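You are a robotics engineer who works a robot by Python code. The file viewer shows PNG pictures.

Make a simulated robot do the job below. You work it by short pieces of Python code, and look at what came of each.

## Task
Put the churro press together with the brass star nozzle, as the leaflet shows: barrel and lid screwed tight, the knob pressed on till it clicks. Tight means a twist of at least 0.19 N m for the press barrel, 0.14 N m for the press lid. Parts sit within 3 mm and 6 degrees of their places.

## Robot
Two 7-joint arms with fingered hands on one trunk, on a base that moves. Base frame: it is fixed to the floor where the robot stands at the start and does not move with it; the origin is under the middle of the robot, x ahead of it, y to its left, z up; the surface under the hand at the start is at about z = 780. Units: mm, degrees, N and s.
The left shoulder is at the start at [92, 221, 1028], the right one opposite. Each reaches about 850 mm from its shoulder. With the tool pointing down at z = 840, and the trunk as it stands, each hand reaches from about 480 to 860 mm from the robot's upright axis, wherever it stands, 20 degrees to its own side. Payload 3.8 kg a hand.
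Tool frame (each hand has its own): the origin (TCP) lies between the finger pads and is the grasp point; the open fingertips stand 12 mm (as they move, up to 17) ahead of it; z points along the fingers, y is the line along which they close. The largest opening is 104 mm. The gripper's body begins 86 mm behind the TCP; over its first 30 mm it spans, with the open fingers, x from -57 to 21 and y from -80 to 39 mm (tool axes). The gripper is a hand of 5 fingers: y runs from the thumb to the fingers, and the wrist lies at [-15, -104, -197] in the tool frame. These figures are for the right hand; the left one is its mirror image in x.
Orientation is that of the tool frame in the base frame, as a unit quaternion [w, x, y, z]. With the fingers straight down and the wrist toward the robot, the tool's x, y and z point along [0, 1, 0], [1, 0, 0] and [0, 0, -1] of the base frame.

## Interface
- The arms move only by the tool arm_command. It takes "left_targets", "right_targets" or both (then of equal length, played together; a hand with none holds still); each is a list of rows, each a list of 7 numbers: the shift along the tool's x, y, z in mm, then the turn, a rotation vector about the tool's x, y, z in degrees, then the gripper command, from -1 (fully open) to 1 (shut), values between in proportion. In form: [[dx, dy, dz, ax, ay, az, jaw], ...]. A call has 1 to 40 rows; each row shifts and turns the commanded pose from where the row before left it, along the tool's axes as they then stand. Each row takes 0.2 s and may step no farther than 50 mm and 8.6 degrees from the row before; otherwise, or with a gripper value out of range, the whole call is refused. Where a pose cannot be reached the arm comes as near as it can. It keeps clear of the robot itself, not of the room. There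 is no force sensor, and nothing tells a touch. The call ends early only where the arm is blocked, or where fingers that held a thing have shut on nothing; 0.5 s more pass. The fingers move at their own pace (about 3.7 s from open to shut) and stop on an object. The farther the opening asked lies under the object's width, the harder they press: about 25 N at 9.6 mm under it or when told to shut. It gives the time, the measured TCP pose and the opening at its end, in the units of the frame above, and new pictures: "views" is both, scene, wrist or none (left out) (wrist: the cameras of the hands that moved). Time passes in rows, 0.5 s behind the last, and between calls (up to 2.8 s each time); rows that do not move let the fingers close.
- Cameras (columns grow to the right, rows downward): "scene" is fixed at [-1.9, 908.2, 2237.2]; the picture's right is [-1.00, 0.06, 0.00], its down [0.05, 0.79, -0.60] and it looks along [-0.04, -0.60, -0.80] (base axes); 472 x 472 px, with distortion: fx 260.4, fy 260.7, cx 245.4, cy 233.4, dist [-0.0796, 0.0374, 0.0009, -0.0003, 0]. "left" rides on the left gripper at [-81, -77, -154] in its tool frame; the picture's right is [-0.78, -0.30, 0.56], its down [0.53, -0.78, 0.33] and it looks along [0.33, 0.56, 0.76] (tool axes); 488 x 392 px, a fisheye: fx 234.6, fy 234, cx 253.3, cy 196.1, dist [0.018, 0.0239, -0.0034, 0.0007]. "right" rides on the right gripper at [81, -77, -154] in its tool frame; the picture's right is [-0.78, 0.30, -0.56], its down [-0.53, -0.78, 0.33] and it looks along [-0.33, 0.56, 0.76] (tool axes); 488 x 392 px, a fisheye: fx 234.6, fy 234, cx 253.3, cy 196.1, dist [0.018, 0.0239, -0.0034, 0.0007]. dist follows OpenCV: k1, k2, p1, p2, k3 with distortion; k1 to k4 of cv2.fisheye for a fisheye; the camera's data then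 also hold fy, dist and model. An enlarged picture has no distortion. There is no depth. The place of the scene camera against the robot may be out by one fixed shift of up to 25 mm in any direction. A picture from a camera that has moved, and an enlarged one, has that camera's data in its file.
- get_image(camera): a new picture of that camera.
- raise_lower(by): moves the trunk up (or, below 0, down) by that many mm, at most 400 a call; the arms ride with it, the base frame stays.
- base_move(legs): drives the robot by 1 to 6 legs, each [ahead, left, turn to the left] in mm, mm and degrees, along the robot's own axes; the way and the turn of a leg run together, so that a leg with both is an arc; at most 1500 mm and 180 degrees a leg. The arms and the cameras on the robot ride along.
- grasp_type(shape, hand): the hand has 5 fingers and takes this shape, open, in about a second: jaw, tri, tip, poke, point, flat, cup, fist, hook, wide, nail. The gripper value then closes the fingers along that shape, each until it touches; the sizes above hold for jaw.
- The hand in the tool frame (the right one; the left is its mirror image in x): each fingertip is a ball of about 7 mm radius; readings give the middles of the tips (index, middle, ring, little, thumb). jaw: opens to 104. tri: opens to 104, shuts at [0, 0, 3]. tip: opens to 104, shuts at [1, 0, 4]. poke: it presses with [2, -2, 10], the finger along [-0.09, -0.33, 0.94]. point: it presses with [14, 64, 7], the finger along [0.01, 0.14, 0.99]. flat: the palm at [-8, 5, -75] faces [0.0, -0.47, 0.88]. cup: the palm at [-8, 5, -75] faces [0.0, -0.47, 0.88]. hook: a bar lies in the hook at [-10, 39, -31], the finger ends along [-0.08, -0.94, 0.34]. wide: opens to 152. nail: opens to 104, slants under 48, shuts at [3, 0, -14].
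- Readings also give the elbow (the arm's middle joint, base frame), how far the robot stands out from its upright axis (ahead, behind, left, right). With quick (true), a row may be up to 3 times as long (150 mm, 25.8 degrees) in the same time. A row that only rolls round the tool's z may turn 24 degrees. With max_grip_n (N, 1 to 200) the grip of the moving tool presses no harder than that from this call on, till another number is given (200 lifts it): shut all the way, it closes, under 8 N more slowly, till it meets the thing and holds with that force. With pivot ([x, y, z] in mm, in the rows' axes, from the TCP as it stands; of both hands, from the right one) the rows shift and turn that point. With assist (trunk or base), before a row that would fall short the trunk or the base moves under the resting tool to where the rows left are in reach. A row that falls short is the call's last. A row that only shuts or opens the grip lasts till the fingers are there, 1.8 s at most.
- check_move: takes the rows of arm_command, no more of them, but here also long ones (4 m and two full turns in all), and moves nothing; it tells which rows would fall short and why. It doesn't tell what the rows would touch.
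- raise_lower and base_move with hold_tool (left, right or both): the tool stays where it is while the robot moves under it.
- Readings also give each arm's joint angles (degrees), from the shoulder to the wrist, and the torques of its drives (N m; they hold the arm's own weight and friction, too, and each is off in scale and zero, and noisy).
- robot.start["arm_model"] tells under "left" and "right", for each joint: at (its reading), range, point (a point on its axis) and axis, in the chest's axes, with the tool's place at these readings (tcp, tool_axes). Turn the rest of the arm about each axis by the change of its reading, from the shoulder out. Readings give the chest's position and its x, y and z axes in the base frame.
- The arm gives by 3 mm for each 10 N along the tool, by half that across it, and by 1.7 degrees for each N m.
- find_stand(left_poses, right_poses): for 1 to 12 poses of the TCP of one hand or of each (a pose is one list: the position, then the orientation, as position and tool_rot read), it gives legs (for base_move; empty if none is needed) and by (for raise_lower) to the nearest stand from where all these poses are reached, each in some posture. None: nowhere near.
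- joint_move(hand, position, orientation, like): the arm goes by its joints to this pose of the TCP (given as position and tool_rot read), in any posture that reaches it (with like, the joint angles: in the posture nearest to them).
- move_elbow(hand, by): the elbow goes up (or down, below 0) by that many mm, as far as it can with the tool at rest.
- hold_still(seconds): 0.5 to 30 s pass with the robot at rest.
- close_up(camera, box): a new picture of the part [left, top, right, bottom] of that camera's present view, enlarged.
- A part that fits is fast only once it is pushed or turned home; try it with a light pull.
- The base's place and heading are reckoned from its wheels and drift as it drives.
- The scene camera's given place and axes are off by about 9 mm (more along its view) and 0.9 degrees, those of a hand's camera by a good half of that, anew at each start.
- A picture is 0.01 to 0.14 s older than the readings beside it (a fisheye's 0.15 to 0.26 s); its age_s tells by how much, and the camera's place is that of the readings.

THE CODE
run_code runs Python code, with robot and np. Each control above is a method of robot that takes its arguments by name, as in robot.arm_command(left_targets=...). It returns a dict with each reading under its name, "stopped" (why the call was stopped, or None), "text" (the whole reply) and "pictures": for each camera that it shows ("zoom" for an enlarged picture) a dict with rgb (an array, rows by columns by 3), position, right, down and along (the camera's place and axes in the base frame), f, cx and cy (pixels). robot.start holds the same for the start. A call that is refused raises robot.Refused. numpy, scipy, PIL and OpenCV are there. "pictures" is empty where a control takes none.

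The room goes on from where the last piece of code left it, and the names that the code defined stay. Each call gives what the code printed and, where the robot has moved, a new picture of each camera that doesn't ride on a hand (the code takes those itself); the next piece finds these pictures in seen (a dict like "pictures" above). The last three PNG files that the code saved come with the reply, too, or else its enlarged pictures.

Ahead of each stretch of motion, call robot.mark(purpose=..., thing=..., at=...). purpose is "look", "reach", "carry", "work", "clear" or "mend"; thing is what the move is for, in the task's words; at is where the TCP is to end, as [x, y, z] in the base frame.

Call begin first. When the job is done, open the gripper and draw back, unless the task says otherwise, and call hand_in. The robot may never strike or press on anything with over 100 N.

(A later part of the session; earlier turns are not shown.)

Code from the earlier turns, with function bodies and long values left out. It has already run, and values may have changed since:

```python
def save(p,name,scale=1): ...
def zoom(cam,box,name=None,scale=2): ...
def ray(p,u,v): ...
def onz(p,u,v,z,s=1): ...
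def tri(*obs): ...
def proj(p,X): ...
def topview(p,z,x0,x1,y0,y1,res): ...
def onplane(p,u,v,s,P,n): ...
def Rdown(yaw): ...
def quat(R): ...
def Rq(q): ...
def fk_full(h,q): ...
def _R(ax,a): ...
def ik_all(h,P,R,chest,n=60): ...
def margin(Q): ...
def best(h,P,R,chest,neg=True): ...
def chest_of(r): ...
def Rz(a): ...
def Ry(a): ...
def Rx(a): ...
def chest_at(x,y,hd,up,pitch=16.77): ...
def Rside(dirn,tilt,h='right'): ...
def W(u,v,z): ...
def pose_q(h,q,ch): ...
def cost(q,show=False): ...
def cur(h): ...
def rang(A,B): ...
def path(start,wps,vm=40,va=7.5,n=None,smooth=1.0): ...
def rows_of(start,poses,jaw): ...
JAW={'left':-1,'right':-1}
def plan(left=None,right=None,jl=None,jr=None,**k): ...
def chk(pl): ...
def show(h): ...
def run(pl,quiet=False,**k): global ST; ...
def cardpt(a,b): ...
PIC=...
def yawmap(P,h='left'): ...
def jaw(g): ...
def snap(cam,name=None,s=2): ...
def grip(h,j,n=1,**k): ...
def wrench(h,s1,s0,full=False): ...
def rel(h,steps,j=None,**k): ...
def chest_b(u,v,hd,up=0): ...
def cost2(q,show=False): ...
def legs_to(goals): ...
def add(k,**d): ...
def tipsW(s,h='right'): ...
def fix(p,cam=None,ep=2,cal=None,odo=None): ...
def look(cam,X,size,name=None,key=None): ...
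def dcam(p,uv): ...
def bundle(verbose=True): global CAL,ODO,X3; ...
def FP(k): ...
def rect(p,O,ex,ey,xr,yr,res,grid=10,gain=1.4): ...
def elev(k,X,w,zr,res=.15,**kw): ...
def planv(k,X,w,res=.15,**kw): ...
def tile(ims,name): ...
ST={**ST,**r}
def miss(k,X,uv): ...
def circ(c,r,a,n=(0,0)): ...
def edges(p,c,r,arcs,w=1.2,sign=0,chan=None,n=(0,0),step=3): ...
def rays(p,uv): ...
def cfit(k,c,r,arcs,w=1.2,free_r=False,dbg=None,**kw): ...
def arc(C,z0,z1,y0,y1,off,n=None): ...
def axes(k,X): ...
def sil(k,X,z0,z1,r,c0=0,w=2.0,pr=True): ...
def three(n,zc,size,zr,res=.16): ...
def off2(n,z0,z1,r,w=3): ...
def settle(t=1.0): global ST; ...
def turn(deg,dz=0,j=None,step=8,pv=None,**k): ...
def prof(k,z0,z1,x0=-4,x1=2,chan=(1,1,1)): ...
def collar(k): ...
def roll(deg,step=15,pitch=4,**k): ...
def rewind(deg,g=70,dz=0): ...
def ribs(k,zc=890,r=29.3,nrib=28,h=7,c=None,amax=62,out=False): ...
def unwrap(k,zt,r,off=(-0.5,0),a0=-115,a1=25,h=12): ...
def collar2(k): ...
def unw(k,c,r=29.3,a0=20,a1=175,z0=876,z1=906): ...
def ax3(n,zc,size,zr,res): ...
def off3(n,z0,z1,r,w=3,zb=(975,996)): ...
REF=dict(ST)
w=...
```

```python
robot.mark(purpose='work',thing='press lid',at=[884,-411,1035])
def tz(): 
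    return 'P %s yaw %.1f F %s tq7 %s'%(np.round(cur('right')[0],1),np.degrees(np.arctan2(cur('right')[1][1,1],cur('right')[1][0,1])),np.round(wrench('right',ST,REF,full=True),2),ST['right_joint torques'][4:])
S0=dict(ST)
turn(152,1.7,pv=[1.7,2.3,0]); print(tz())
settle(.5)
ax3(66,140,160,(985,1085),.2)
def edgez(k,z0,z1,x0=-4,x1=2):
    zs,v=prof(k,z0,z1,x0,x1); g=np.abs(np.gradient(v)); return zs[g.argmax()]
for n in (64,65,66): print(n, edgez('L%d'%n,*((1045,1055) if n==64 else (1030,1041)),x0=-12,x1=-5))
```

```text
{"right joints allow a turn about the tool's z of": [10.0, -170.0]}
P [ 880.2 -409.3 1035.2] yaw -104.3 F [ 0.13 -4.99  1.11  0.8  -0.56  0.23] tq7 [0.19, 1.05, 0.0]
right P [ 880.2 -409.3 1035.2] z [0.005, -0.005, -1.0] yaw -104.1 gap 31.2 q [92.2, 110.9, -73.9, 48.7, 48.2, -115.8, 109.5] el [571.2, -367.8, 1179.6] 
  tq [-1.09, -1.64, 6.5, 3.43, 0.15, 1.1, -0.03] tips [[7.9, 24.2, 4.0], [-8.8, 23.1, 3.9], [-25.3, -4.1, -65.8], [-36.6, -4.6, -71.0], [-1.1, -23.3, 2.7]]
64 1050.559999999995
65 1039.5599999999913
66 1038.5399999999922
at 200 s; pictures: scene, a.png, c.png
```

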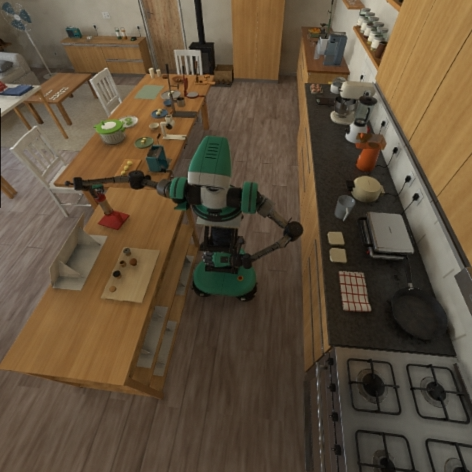

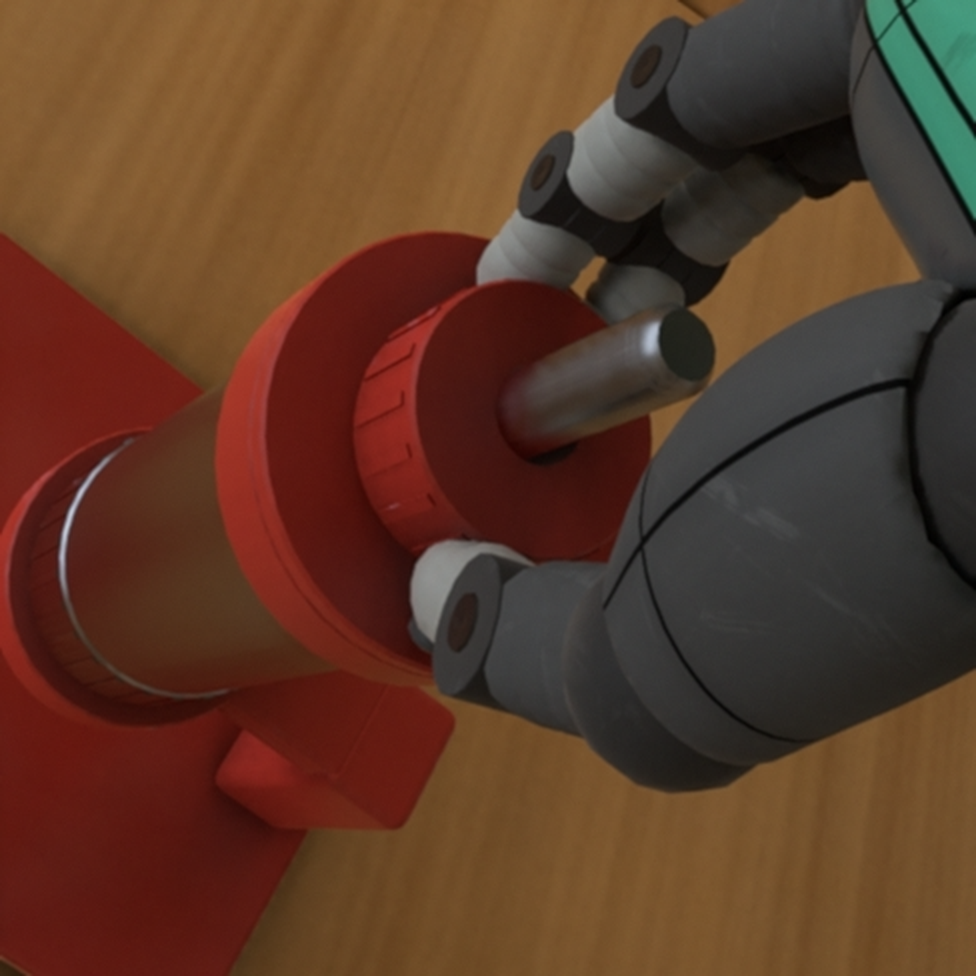

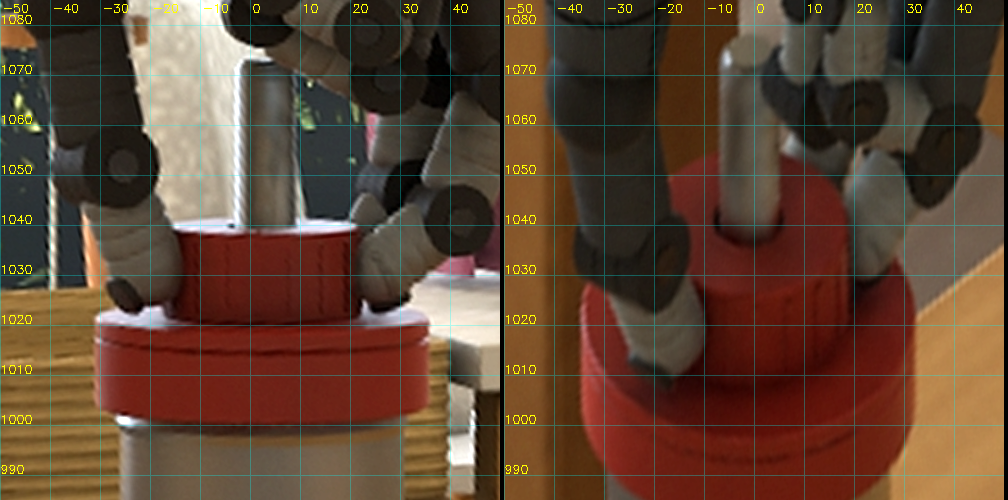

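```python
S1=dict(ST)
grip('right',jaw(58),quiet=True); settle(.5)
print('load at stroke end',wrench('right',S1,ST,full=True).round(2),wrench('right',S1,ST).round(2))
REFB=dict(ST)
ax3(67,140,160,(985,1085),.2)
for n,z in ((64,1053),(65,1042),(66,1041),(67,1041)):
    k='R%d'%n; st=PIC[k][0]['st']; P=np.array(st['right_position']); R=Rq(st['right_tool_rot'])
    c=P+R@[1.5,2,-5]
    planv(k,c,40,.16)
    ims=globals().setdefault('_ims',{}); ims[n]=planv(k,c,40,.16)
tile([_ims[64],_ims[67]],'b.png')
```

```text
{"right joints allow a turn about the tool's z of": [10.0, -170.0]}
right P [ 882.9 -405.4 1032.2] z [0.006, 0.001, -1.0] yaw -104.0 gap 59.5 q [92.2, 110.6, -74.0, 48.5, 48.4, -115.5, 109.4] el [573.0, -361.9, 1180.3] 
  tq [-1.05, 0.75, 5.54, 2.65, -0.19, -0.16, -0.09] tips [[9.9, 36.2, 4.2], [-8.7, 38.5, 3.7], [-25.6, -6.7, -55.7], [-37.0, -8.0, -61.5], [0.1, -37.0, 2.6]]
load at stroke end [ 9.45  2.27  1.16  0.22  0.81 -0.38] [ 5.36  2.66 -0.4 ]
at 202 s; pictures: scene, a.png, c.png, b.png
```

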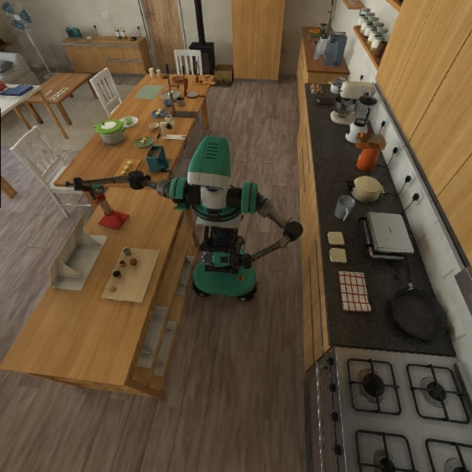

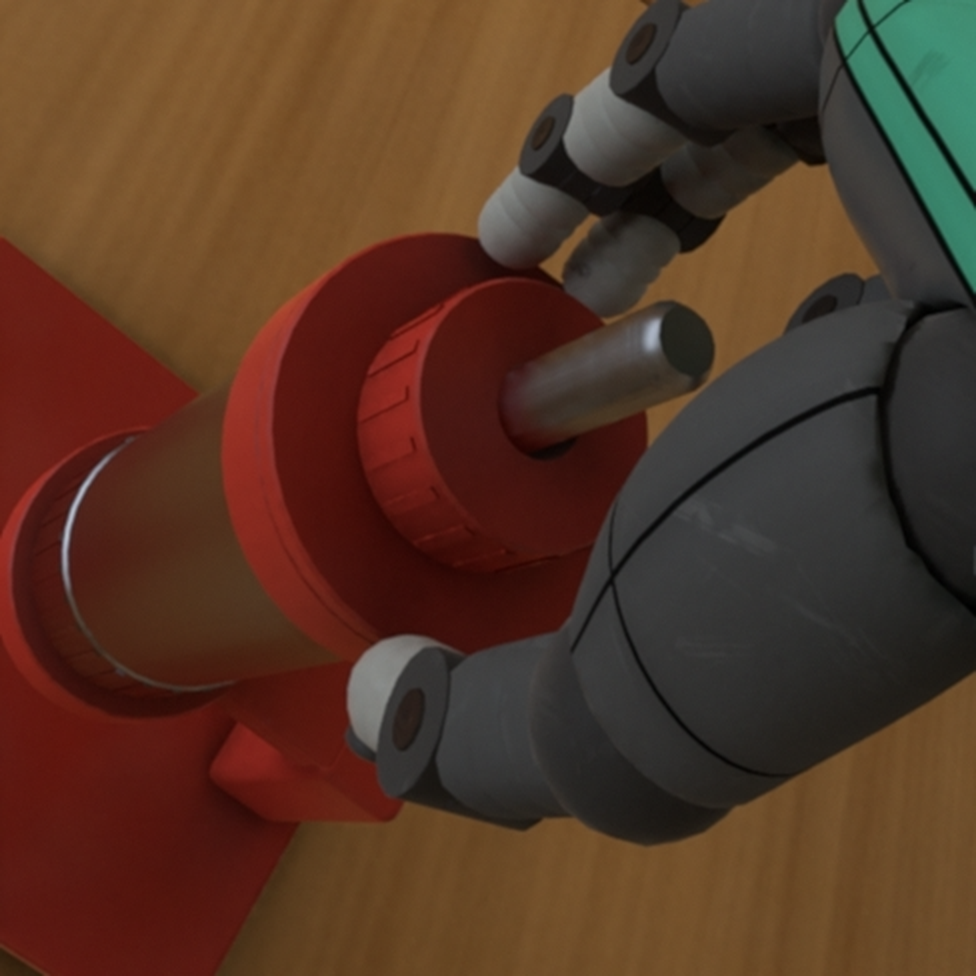

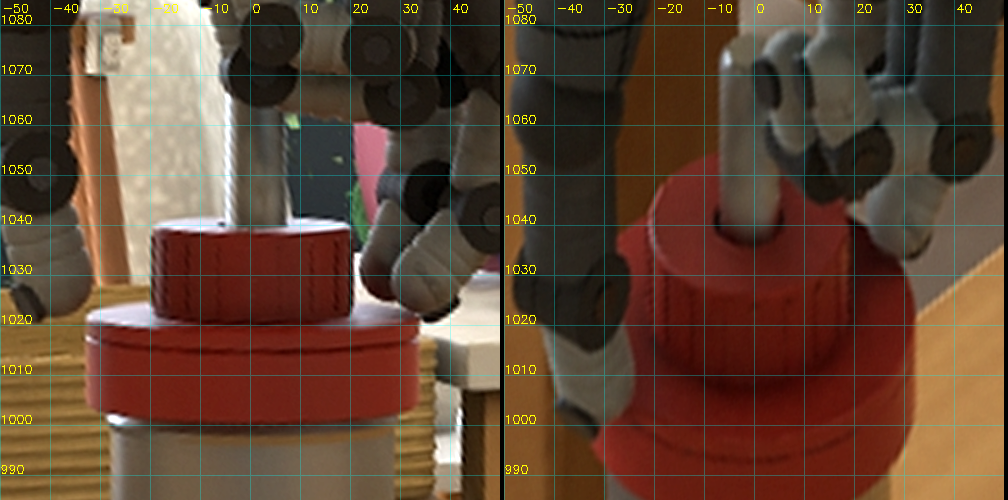

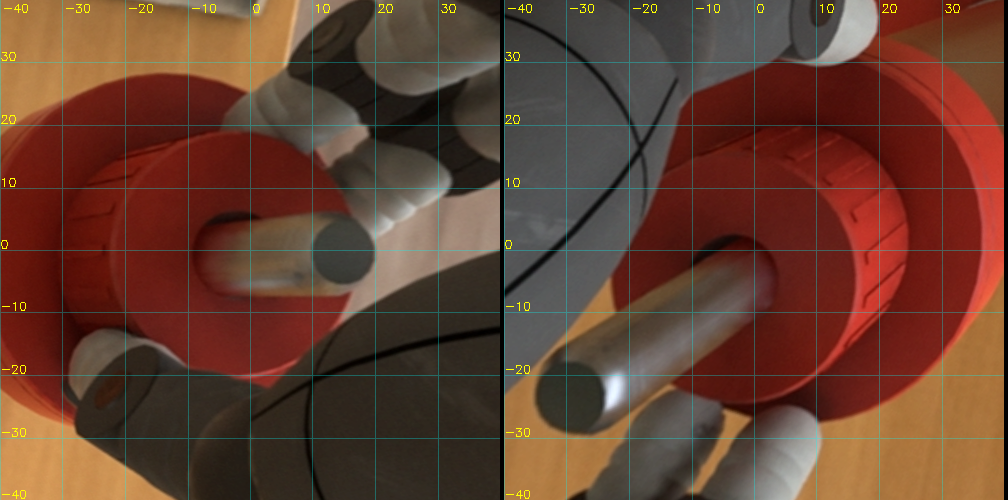

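```python
def rewind2(deg,shift):
    R=cur('right')[1]; rows=[[*map(float,R.T@np.array(shift,float)),0,0,-8,JAW['right']]]
    deg-=8; n=int(np.ceil(deg/20))+1; w=np.ones(n); w[-1]=.5; w[0]=.8; w=w/w.sum()*deg
    run({'right_targets':rows+[[0,0,0,0,0,-float(a),JAW['right']] for a in w]},quiet=True)
rewind2(152,[-.6,-4.9,2.6]); REF=dict(ST); print(tz())
grip('right',1,max_grip_n=16,quiet=True); print(tz(),ST['right_finger_gap'])
roll(152,8,pitch=3); REF=REFB; print(tz()); settle(.5); print(tz())
ax3(68,140,160,(985,1085),.2)
print(edgez('L67',1030,1041,-12,-5),edgez('L68',1030,1039,-12,-5))
```

```text
{"right joints allow a turn about the tool's z of": [160.0, -20.0]}
P [ 882.5 -410.4 1034.9] yaw 48.2 F [0. 0. 0. 0. 0. 0.] tq7 [0.66, 0.37, -0.14]
{"right joints allow a turn about the tool's z of": [160.0, -20.0]}
P [ 881.6 -409.8 1035.8] yaw 47.9 F [-0.57 -0.05  1.29 -0.27 -0.24 -0.22] tq7 [0.46, 0.62, -0.16] 31.2
{"right joints allow a turn about the tool's z of": [10.0, -170.0]}
P [ 880.9 -410.4 1032.9] yaw -104.3 F [ 4.65 -3.32  5.34  0.52  0.81 -0.42] tq7 [-0.83, -0.16, -0.04]
right P [ 881.  -410.4 1032.9] z [0.002, -0.0, -1.0] yaw -104.3 gap 30.2 q [87.4, 111.4, -73.1, 48.1, 52.4, -114.2, 110.0] el [571.2, -364.7, 1185.4] 
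  tq [-1.53, 3.26, 6.01, 1.79, -0.78, 0.06, -0.06] tips [[9.3, 22.0, 3.5], [-9.2, 21.2, 4.6], [-25.3, -4.4, -65.2], [-37.3, -5.0, -71.2], [-0.9, -25.0, 2.2]]
P [ 881.  -410.4 1032.9] yaw -104.3 F [-0.91 -4.01  2.84  0.49 -0.42  0.28] tq7 [-0.78, 0.06, -0.06]
1038.6199999999922 1037.0399999999936
at 211 s; pictures: scene, a.png, c.png
```

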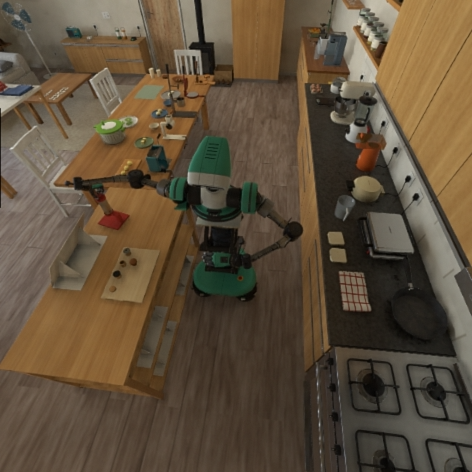

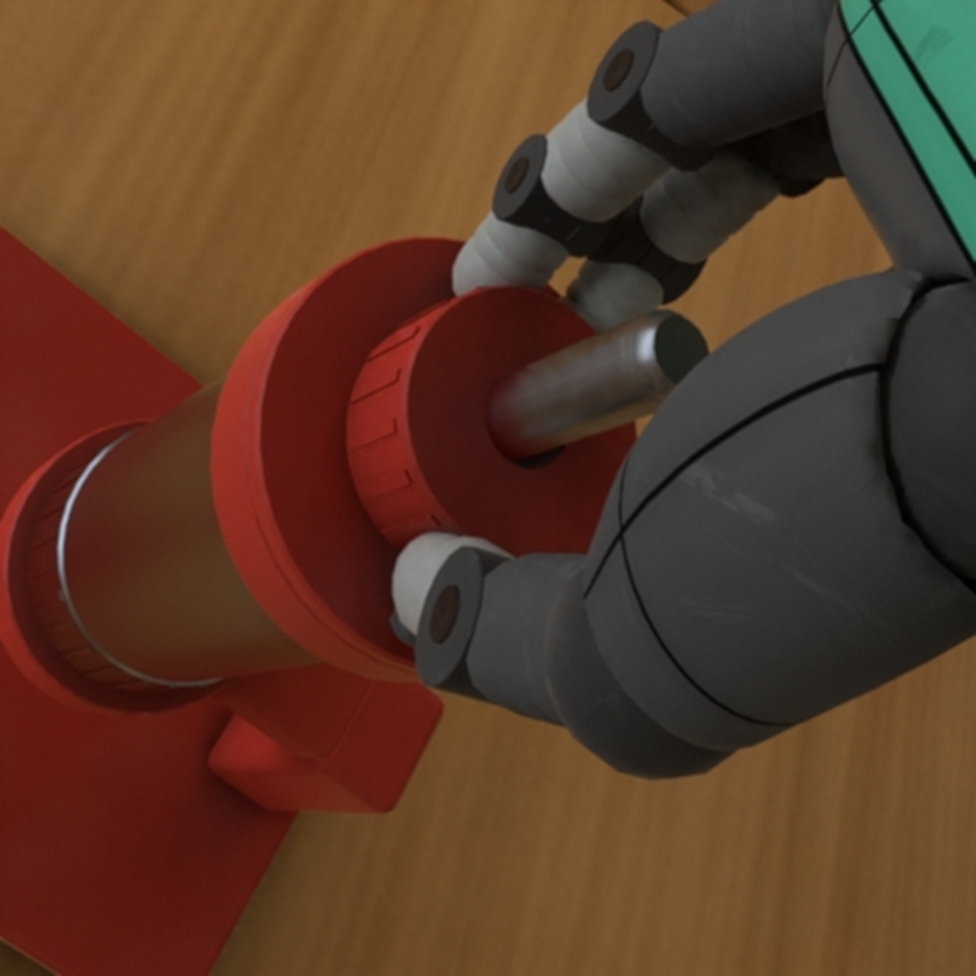

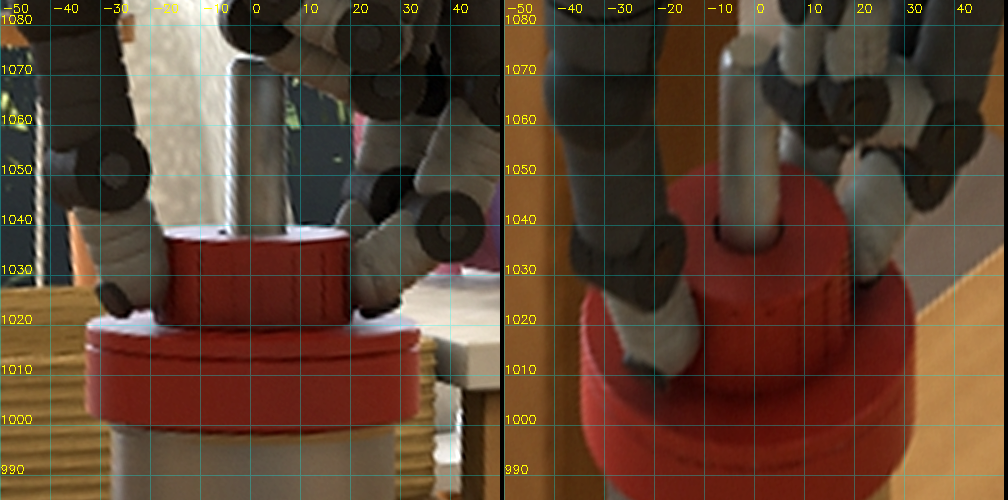

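```python
def lidh(n,z1=1041):
    k='L%d'%n; a=edgez(k,1026,z1,-12,-5); b=edgez(k,1069,1076,-1,3); print(n,'lid %.2f rod %.2f diff %.2f'%(a,b,b-a)); return a
S1=dict(ST)
grip('right',jaw(56),quiet=True); print('load at stroke end',wrench('right',S1,ST,full=True).round(2)); REFB=dict(ST); print(tz())
rewind2(152,[0,0,0]); REF=dict(ST); print(tz())
grip('right',1,quiet=True); print(tz(),ST['right_finger_gap'])
roll(152,8,pitch=4); REF=REFB; settle(.5); print(tz())
ax3(69,140,160,(985,1085),.2)
for n in (65,66,67,68,69): lidh(n)
```

```text
{"right joints allow a turn about the tool's z of": [10.0, -170.0]}
load at stroke end [-2.49  0.1   0.81 -0.06 -0.83  0.46]
P [ 881.2 -410.2 1032.9] yaw -104.3 F [ 1.61 -4.11  2.03  0.55  0.41 -0.18] tq7 [-0.59, -0.3, -0.11]
{"right joints allow a turn about the tool's z of": [160.0, -20.0]}
P [ 883.7 -409.4 1033. ] yaw 48.2 F [0. 0. 0. 0. 0. 0.] tq7 [0.54, 0.41, -0.1]
{"right joints allow a turn about the tool's z of": [160.0, -20.0]}
P [ 883.4 -409.5 1032.8] yaw 47.9 F [ 2.81 -2.33  1.67  0.24  0.58  0.35] tq7 [0.47, 0.49, -0.13] 30.9
{"right joints allow a turn about the tool's z of": [10.0, -170.0]}
right P [ 881.7 -410.  1031.6] z [0.007, -0.007, -1.0] yaw -104.5 gap 29.8 q [85.5, 111.8, -73.8, 48.6, 54.7, -113.4, 111.4] el [572.1, -367.1, 1183.9] 
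  tq [-1.94, 3.06, 6.34, 1.55, -0.92, 0.68, 0.06] tips [[9.2, 20.8, 4.5], [-7.3, 21.1, 4.5], [-24.5, -4.8, -65.0], [-36.5, -5.9, -70.3], [0.1, -25.2, 3.1]]
P [ 881.7 -410.  1031.6] yaw -104.5 F [ 3.26 -0.38  1.39  0.07 -0.28  0.13] tq7 [-0.92, 0.68, 0.06]
65 lid 1039.56 rod 1071.56 diff 32.00
66 lid 1038.54 rod 1075.56 diff 37.02
67 lid 1038.62 rod 1072.60 diff 33.98
68 lid 1037.04 rod 1074.16 diff 37.12
69 lid 1036.86 rod 1072.92 diff 36.06
at 222 s; pictures: scene, a.png, c.png
```

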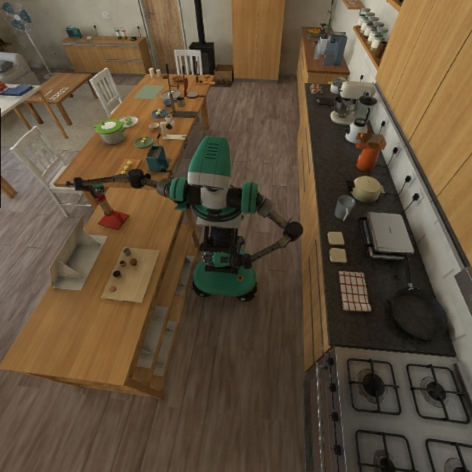

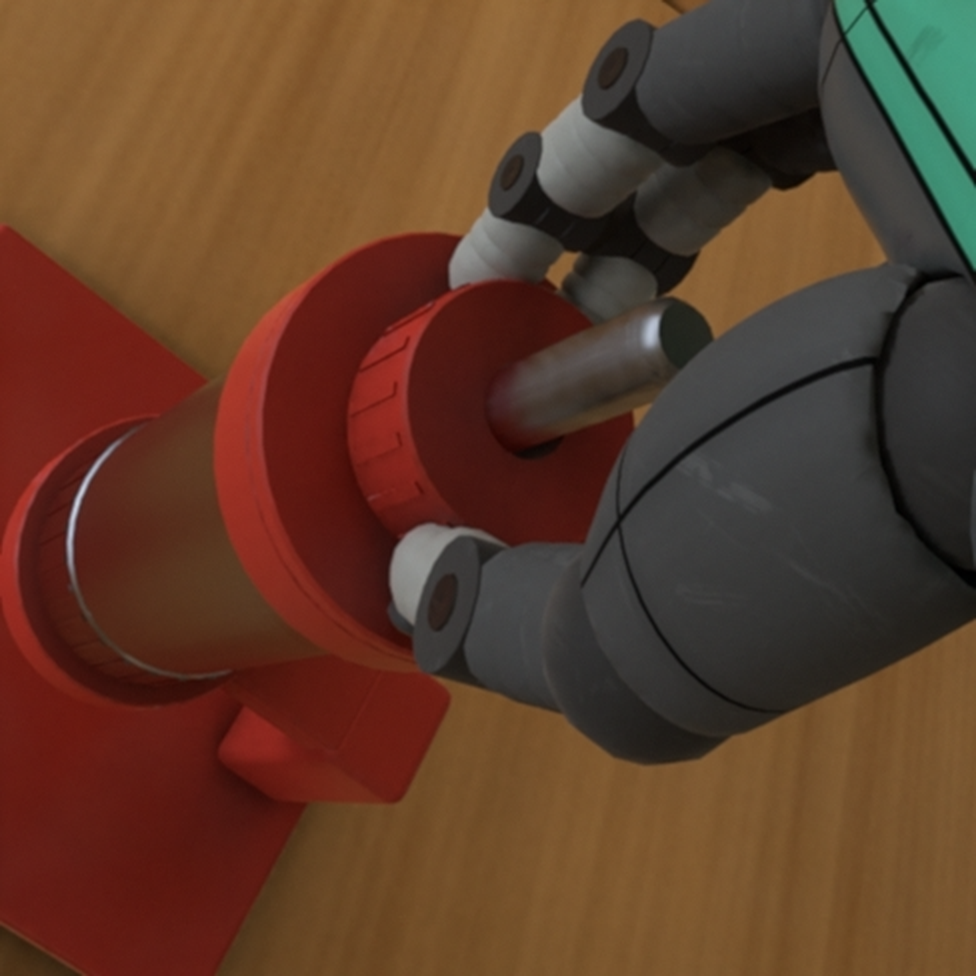

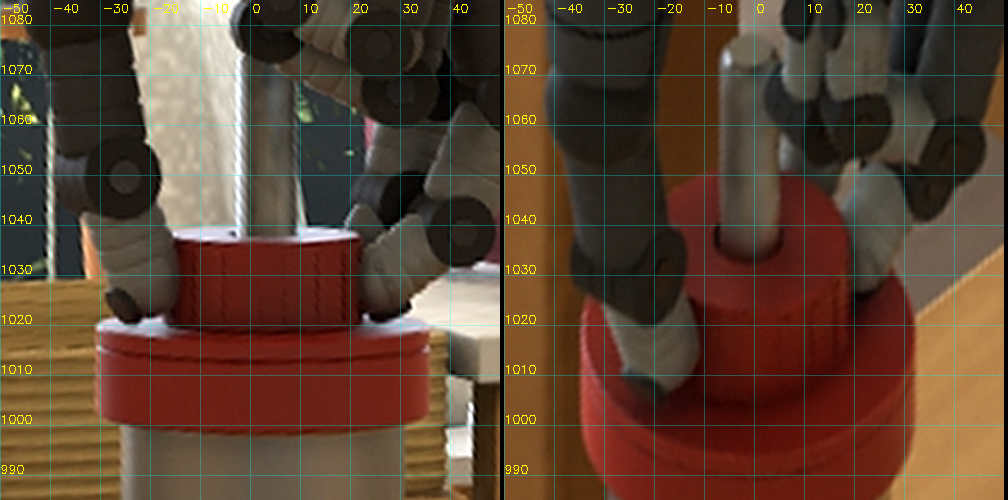

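```python
def lidS(n):
    zs,v=prof('S%d'%n,1028,1044,-4,2,chan=(-.3,1,1)); g=np.gradient(v); a=zs[g.argmax()]
    zs,v=prof('S%d'%n,965,987,-6,4,chan=(1,-1,-1)); g=np.gradient(v); b=zs[g.argmax()]
    print(n,'hole edge %.2f skirt edge %.2f'%(a,b))
S1=dict(ST)
grip('right',jaw(56),quiet=True); print('load at stroke end',wrench('right',S1,ST,full=True).round(2)); REFB=dict(ST); print(tz())
rewind2(152,[0,0,0]); REF=dict(ST); print(tz())
grip('right',1,quiet=True,max_grip_n=20); print(tz(),ST['right_finger_gap'])
roll(152,8,pitch=4); REF=REFB; settle(.5); print(tz())
ax3(70,140,160,(985,1085),.2)
for n in (65,66,67,68,69,70): lidS(n)
```

```text
{"right joints allow a turn about the tool's z of": [10.0, -170.0]}
load at stroke end [ 6.93  0.69  2.32 -0.    0.44 -0.27]
P [ 882.9 -410.  1030.2] yaw -104.1 F [-3.7  -1.07 -0.94  0.08 -0.72  0.4 ] tq7 [-0.62, -0.29, -0.12]
{"right joints allow a turn about the tool's z of": [160.0, -20.0]}
P [ 883.  -411.1 1031.4] yaw 48.2 F [0. 0. 0. 0. 0. 0.] tq7 [0.62, 0.47, -0.07]
{"right joints allow a turn about the tool's z of": [160.0, -20.0]}
P [ 883.3 -410.7 1031.3] yaw 47.9 F [ 4.19 -3.    2.68  0.21  0.85  0.5 ] tq7 [0.49, 0.6, -0.15] 30.2
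{"right joints allow a turn about the tool's z of": [10.0, -170.0]}
right P [ 881.9 -411.3 1029.5] z [0.008, -0.001, -1.0] yaw -104.4 gap 28.8 q [81.9, 112.5, -73.5, 48.9, 58.6, -112.1, 112.1] el [572.0, -367.8, 1193.9] 
  tq [-2.18, 5.25, 6.11, 0.74, -1.07, 0.4, 0.08] tips [[7.7, 22.3, 3.7], [-8.8, 21.1, 3.7], [-24.9, -3.6, -65.1], [-37.1, -5.8, -69.8], [0.8, -24.2, 3.0]]
P [ 881.9 -411.3 1029.5] yaw -104.4 F [ 1.93 -2.16  1.85  0.31 -0.34  0.09] tq7 [-1.07, 0.4, 0.08]
65 hole edge 1040.00 skirt edge 981.06
66 hole edge 1039.04 skirt edge 978.18
67 hole edge 1038.58 skirt edge 978.16
68 hole edge 1036.74 skirt edge 977.62
69 hole edge 1034.10 skirt edge 975.88
70 hole edge 1033.30 skirt edge 974.12
at 233 s; pictures: scene, a.png, c.png
```

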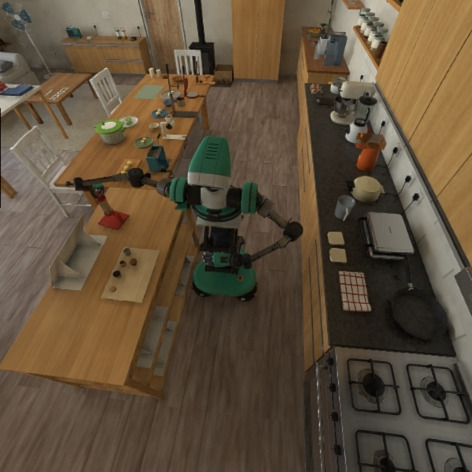

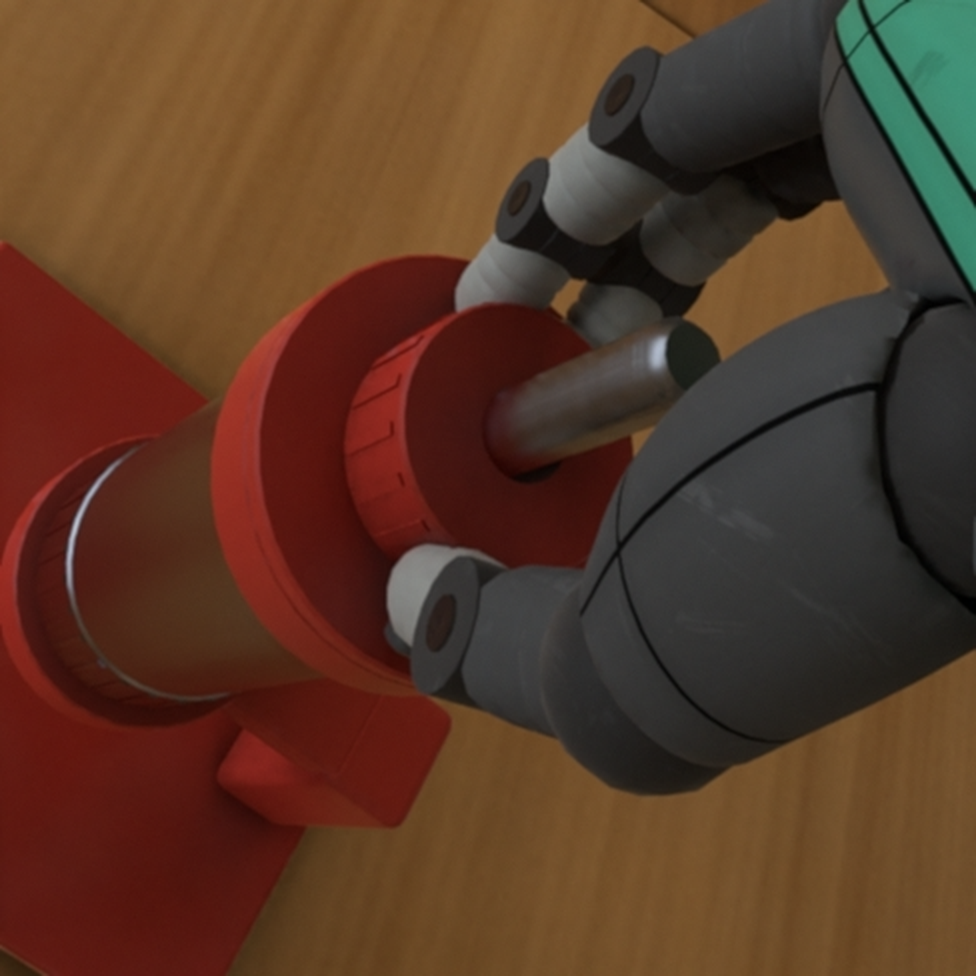

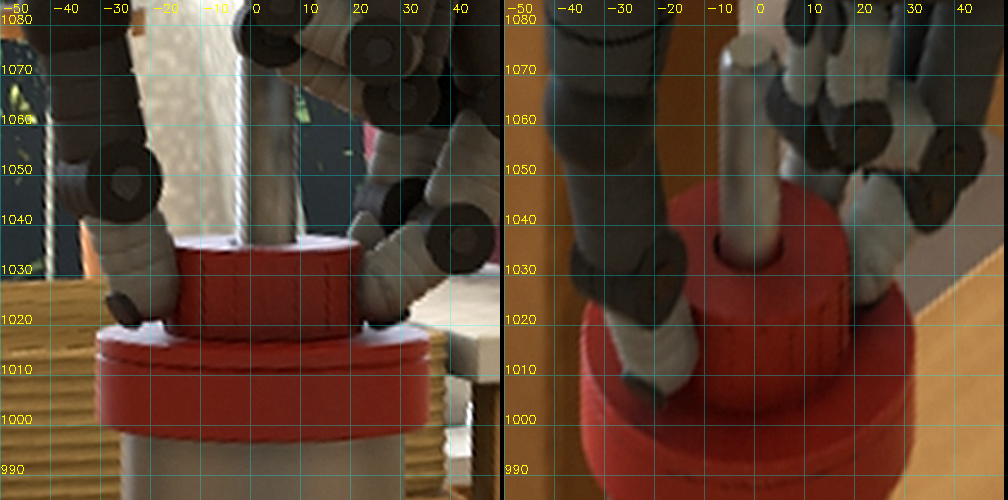

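```python
S1=dict(ST)
grip('right',jaw(56),quiet=True); print('load at stroke end',wrench('right',S1,ST,full=True).round(2)); REFB=dict(ST); print(tz())
rewind2(152,[0,0,0]); REF=dict(ST); print(tz())
grip('right',1,quiet=True,max_grip_n=20); print(tz(),ST['right_finger_gap'])
def w4(s1,s0):
    ch=chest_of(s1); p,R,pts,axs=fk_full('right',s1['right_joint angles'])
    J=np.hstack([np.cross(axs,(p-pts)/1000)@ch[1].T,axs@ch[1].T]); dt=np.array(s1['right_joint torques'])-s0['right_joint torques']
    w=1/np.array([1,1,.7,.7,.15,.15,.05]); A=J[:,[0,1,2,5]]
    return np.linalg.lstsq(A*w[:,None],dt*w,rcond=None)[0].round(2)
p=snap('right'); P,R=cur('right'); uv=proj(fix(p,'right'),P+R@[8,-5,3])[0]; BOX=[int(uv[0]-45),int(uv[1]-45),int(uv[0]+45),int(uv[1]+45)]
Z=[robot.close_up(camera='right',box=BOX)['pictures']['zoom']['rgb']]; G0=dict(ST)
roll(64,8,pitch=4); settle(.5); print(tz(), w4(ST,G0))
Z.append(robot.close_up(camera='right',box=BOX)['pictures']['zoom']['rgb'])
ax3(71,140,160,(985,1085),.2); lidS(71)
from PIL import Image
def zt(L): Image.fromarray(np.hstack([np.array(Image.fromarray(z).resize((600,600),Image.LANCZOS)) for z in L])).save('b.png')
zt(Z)
```

```text
{"right joints allow a turn about the tool's z of": [10.0, -170.0]}
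load at stroke end [ 0.48 -0.89  0.89 -0.05 -0.63  0.28]
P [ 883.2 -410.  1029.2] yaw -104.0 F [ 1.45 -1.27  0.96  0.37  0.29 -0.19] tq7 [-0.6, -0.31, -0.11]
{"right joints allow a turn about the tool's z of": [160.0, -20.0]}
P [ 884.3 -410.8 1030.6] yaw 47.9 F [0. 0. 0. 0. 0. 0.] tq7 [0.53, 0.39, -0.1]
{"right joints allow a turn about the tool's z of": [160.0, -20.0]}
P [ 884.6 -410.6 1030.2] yaw 47.8 F [-1.56 -2.17 -0.57  0.22 -0.2   0.05] tq7 [0.27, 0.21, -0.19] 30.0
{"right joints allow a turn about the tool's z of": [100.0, -80.0]}
right P [ 882.1 -412.4 1029.4] z [0.006, 0.002, -1.0] yaw -16.0 gap 29.1 q [93.5, 143.3, -80.7, 85.1, 69.0, -67.8, 40.3] el [461.6, -486.5, 1180.5] 
  tq [-6.38, -0.33, 9.31, 1.83, 0.03, 0.98, 0.0] tips [[9.0, 22.4, 4.5], [-10.3, 21.5, 3.7], [-24.8, -4.4, -66.1], [-36.9, -5.3, -70.2], [0.5, -24.5, 3.2]]
P [ 882.1 -412.4 1029.4] yaw -16.0 F [-0.63 -3.84  4.3   0.62 -0.47  0.31] tq7 [0.03, 0.98, 0.0] [ 2.    0.32  4.42 -0.12]
71 hole edge 1031.60 skirt edge 973.40
at 241 s; pictures: scene, a.png, c.png, b.png
```

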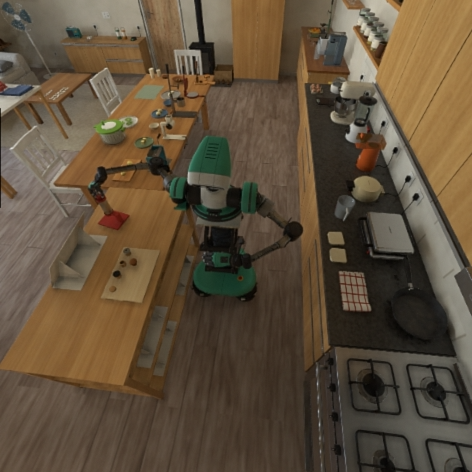

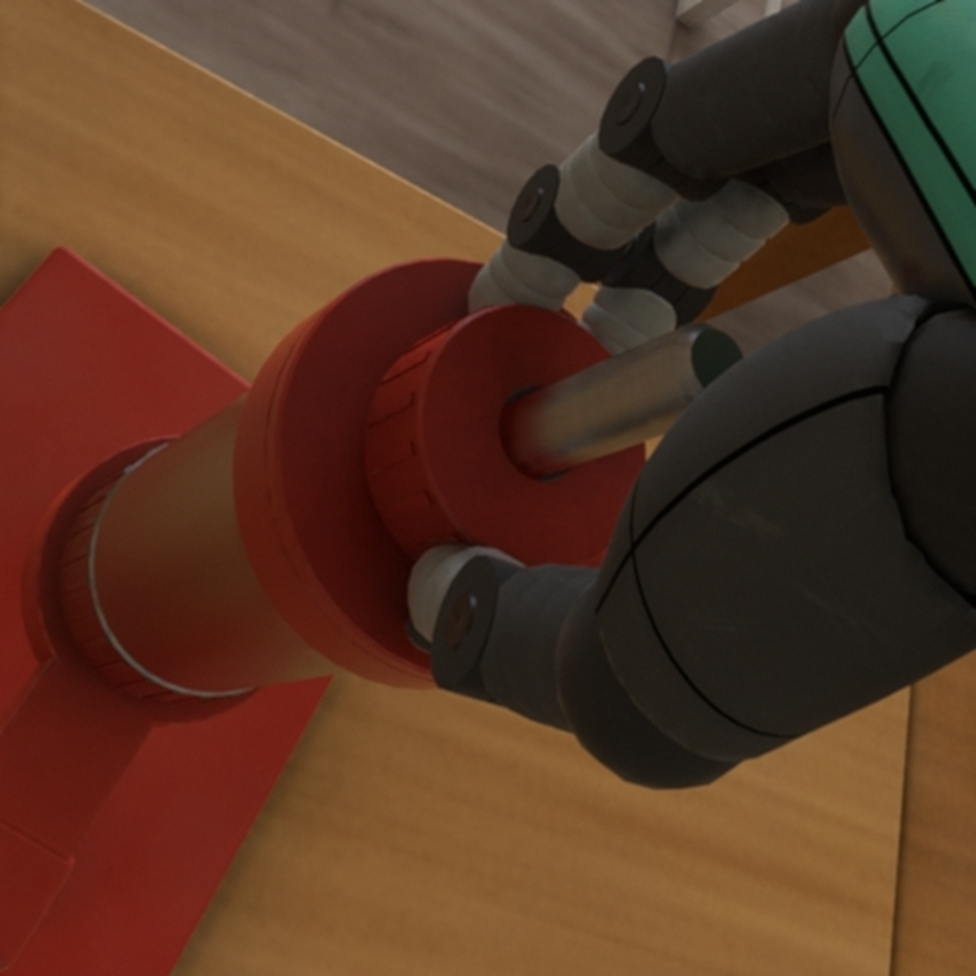

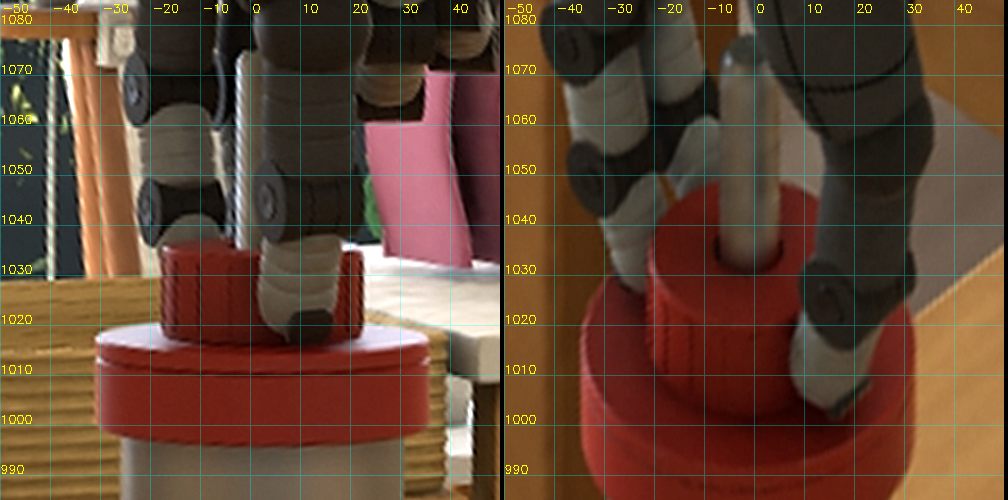

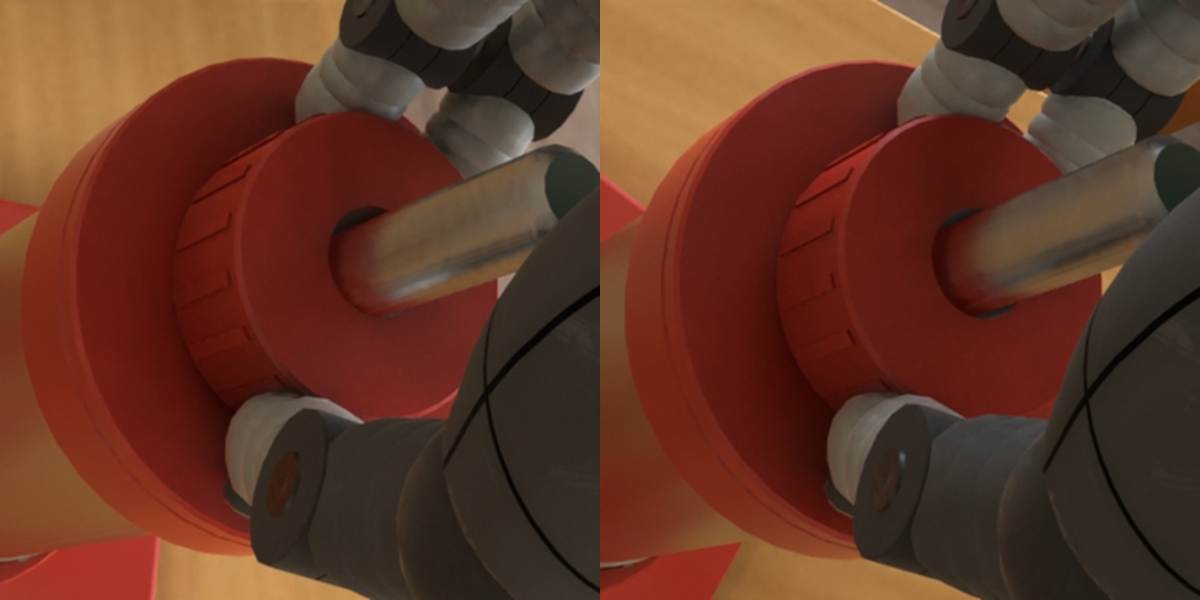

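```python
for d in (32,32,24):
    G1=dict(ST); roll(d,8,pitch=4); w=w4(ST,G1); print(tz(), w, ST['right_fingertips'] if 'right_fingertips' in ST else '')
    if w[3]<-.25: break
settle(.5)
Z.append(robot.close_up(camera='right',box=BOX)['pictures']['zoom']['rgb'])
ax3(72,140,160,(985,1085),.2); lidS(72)
zt(Z[-2:])
```

```text
{"right joints allow a turn about the tool's z of": [70.0, -110.0]}
P [ 882.1 -410.4 1027.8] yaw -47.8 F [ 3.85 -7.39  5.85  1.07  0.45  0.22] tq7 [-0.56, 0.62, 0.04] [ 0.42 -3.19 -0.18 -0.1 ] [[9.0, 22.4, 4.5], [-9.5, 20.2, 3.7], [-24.8, -4.4, -66.1], [-36.9, -5.3, -70.2], [-1.6, -24.2, 3.5]]
{"right joints allow a turn about the tool's z of": [40.0, -150.0]}
P [ 882.6 -410.5 1029.2] yaw -79.7 F [ -5.54 -11.11   5.18   1.24  -1.26   0.55] tq7 [-1.05, -0.06, 0.25] [-1.09 -3.57 -1.22 -0.3 ] [[9.6, 21.0, 4.0], [-8.6, 20.3, 3.8], [-24.8, -4.4, -66.1], [-36.9, -5.3, -70.2], [-4.5, -25.4, 2.0]]
right P [ 881.6 -410.  1028.8] z [0.006, -0.003, -1.0] yaw -79.7 gap 27.6 q [83.0, 124.4, -78.1, 68.7, 60.6, -100.5, 99.4] el [534.4, -415.3, 1205.5] 
  tq [-3.43, 4.7, 8.17, -0.29, -1.25, 0.36, 0.26] tips [[9.6, 21.0, 4.0], [-8.6, 20.3, 3.8], [-24.8, -4.4, -66.1], [-36.9, -5.3, -70.2], [-3.6, -24.1, 1.0]]
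72 hole edge 1034.06 skirt edge 972.86
at 244 s; pictures: scene, a.png, c.png, b.png
```

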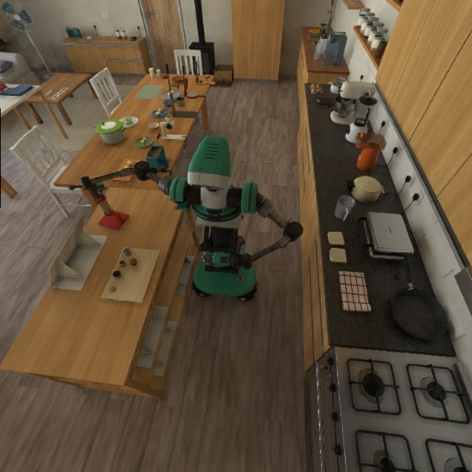

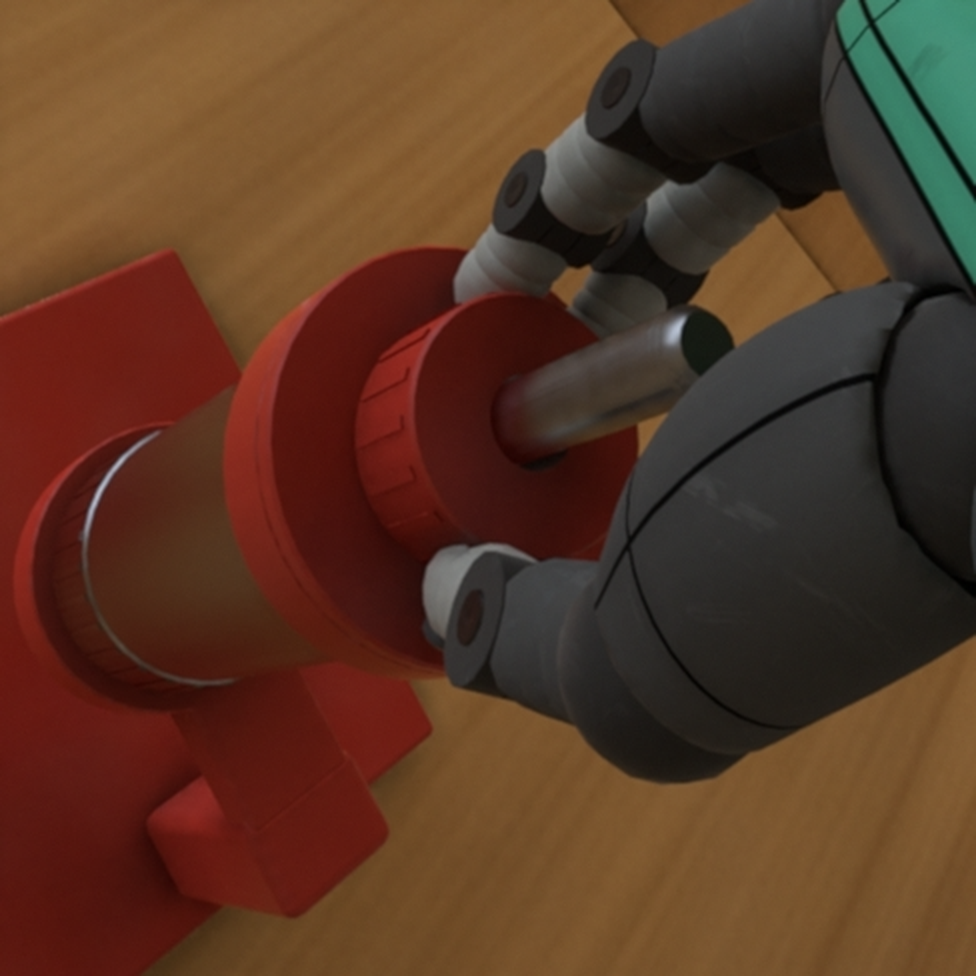

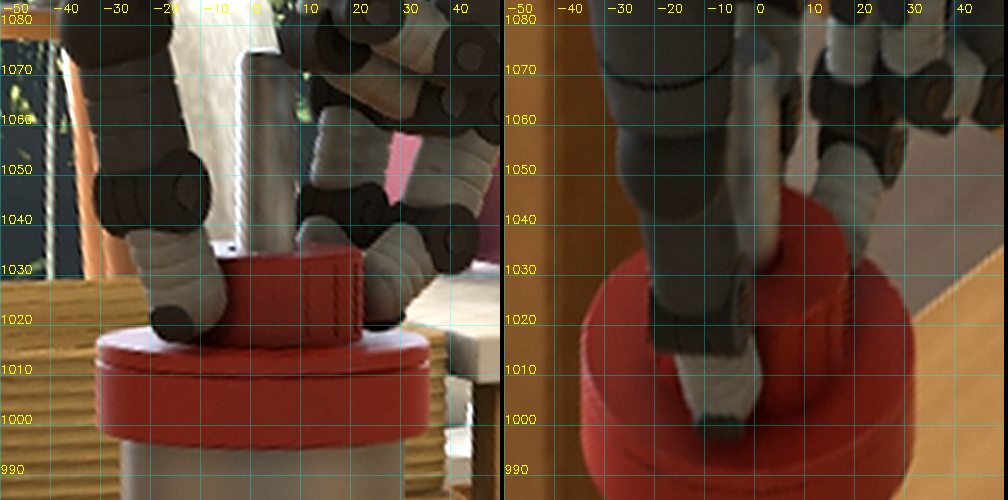

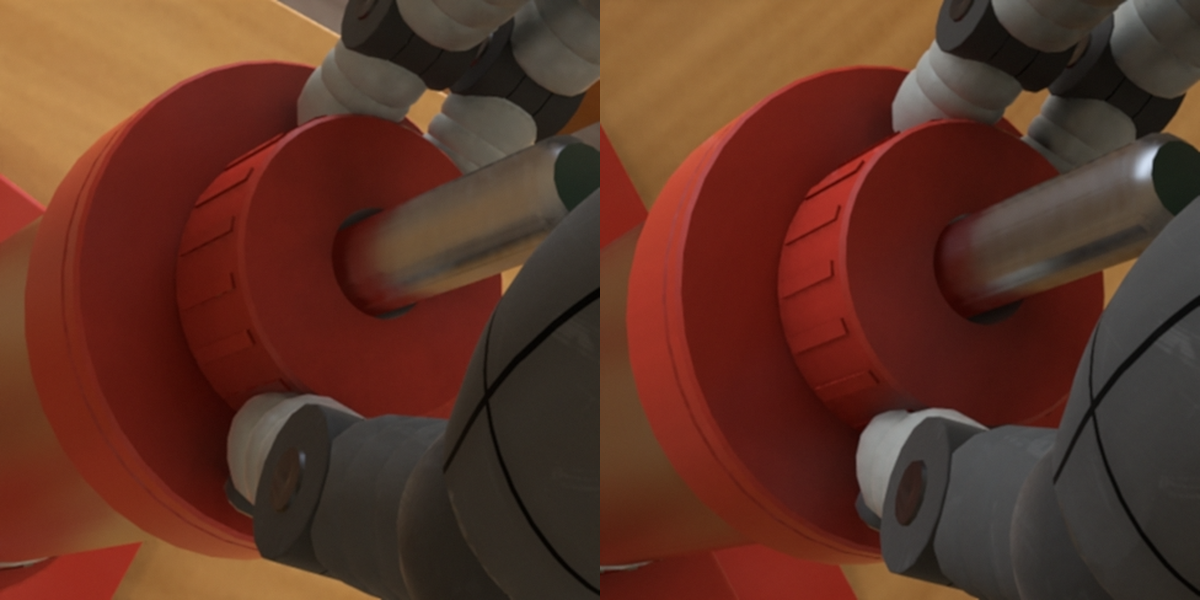

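```python
G1=dict(ST); roll(8,8,pitch=0); settle(.5); print(w4(ST,G1))
Z.append(robot.close_up(camera='right',box=BOX)['pictures']['zoom']['rgb'])
ax3(73,140,160,(985,1085),.2); lidS(73)
zt(Z[-2:])
```

```text
{"right joints allow a turn about the tool's z of": [30.0, -150.0]}
right P [ 879.7 -411.5 1028.3] z [0.002, -0.008, -1.0] yaw -87.3 gap 27.6 q [82.2, 121.2, -77.3, 63.8, 60.8, -104.3, 104.1] el [547.0, -404.6, 1203.2] 
  tq [-2.77, 4.1, 7.77, -0.33, -1.06, 0.75, 0.45] tips [[9.4, 20.6, 3.7], [-10.6, 19.8, 3.6], [-24.8, -4.4, -66.1], [-36.9, -5.3, -70.2], [-3.3, -25.4, 3.3]]
[ 2.09  0.29 -2.8  -0.18]
73 hole edge 1033.12 skirt edge 972.80
at 245 s; pictures: scene, a.png, c.png, b.png
```

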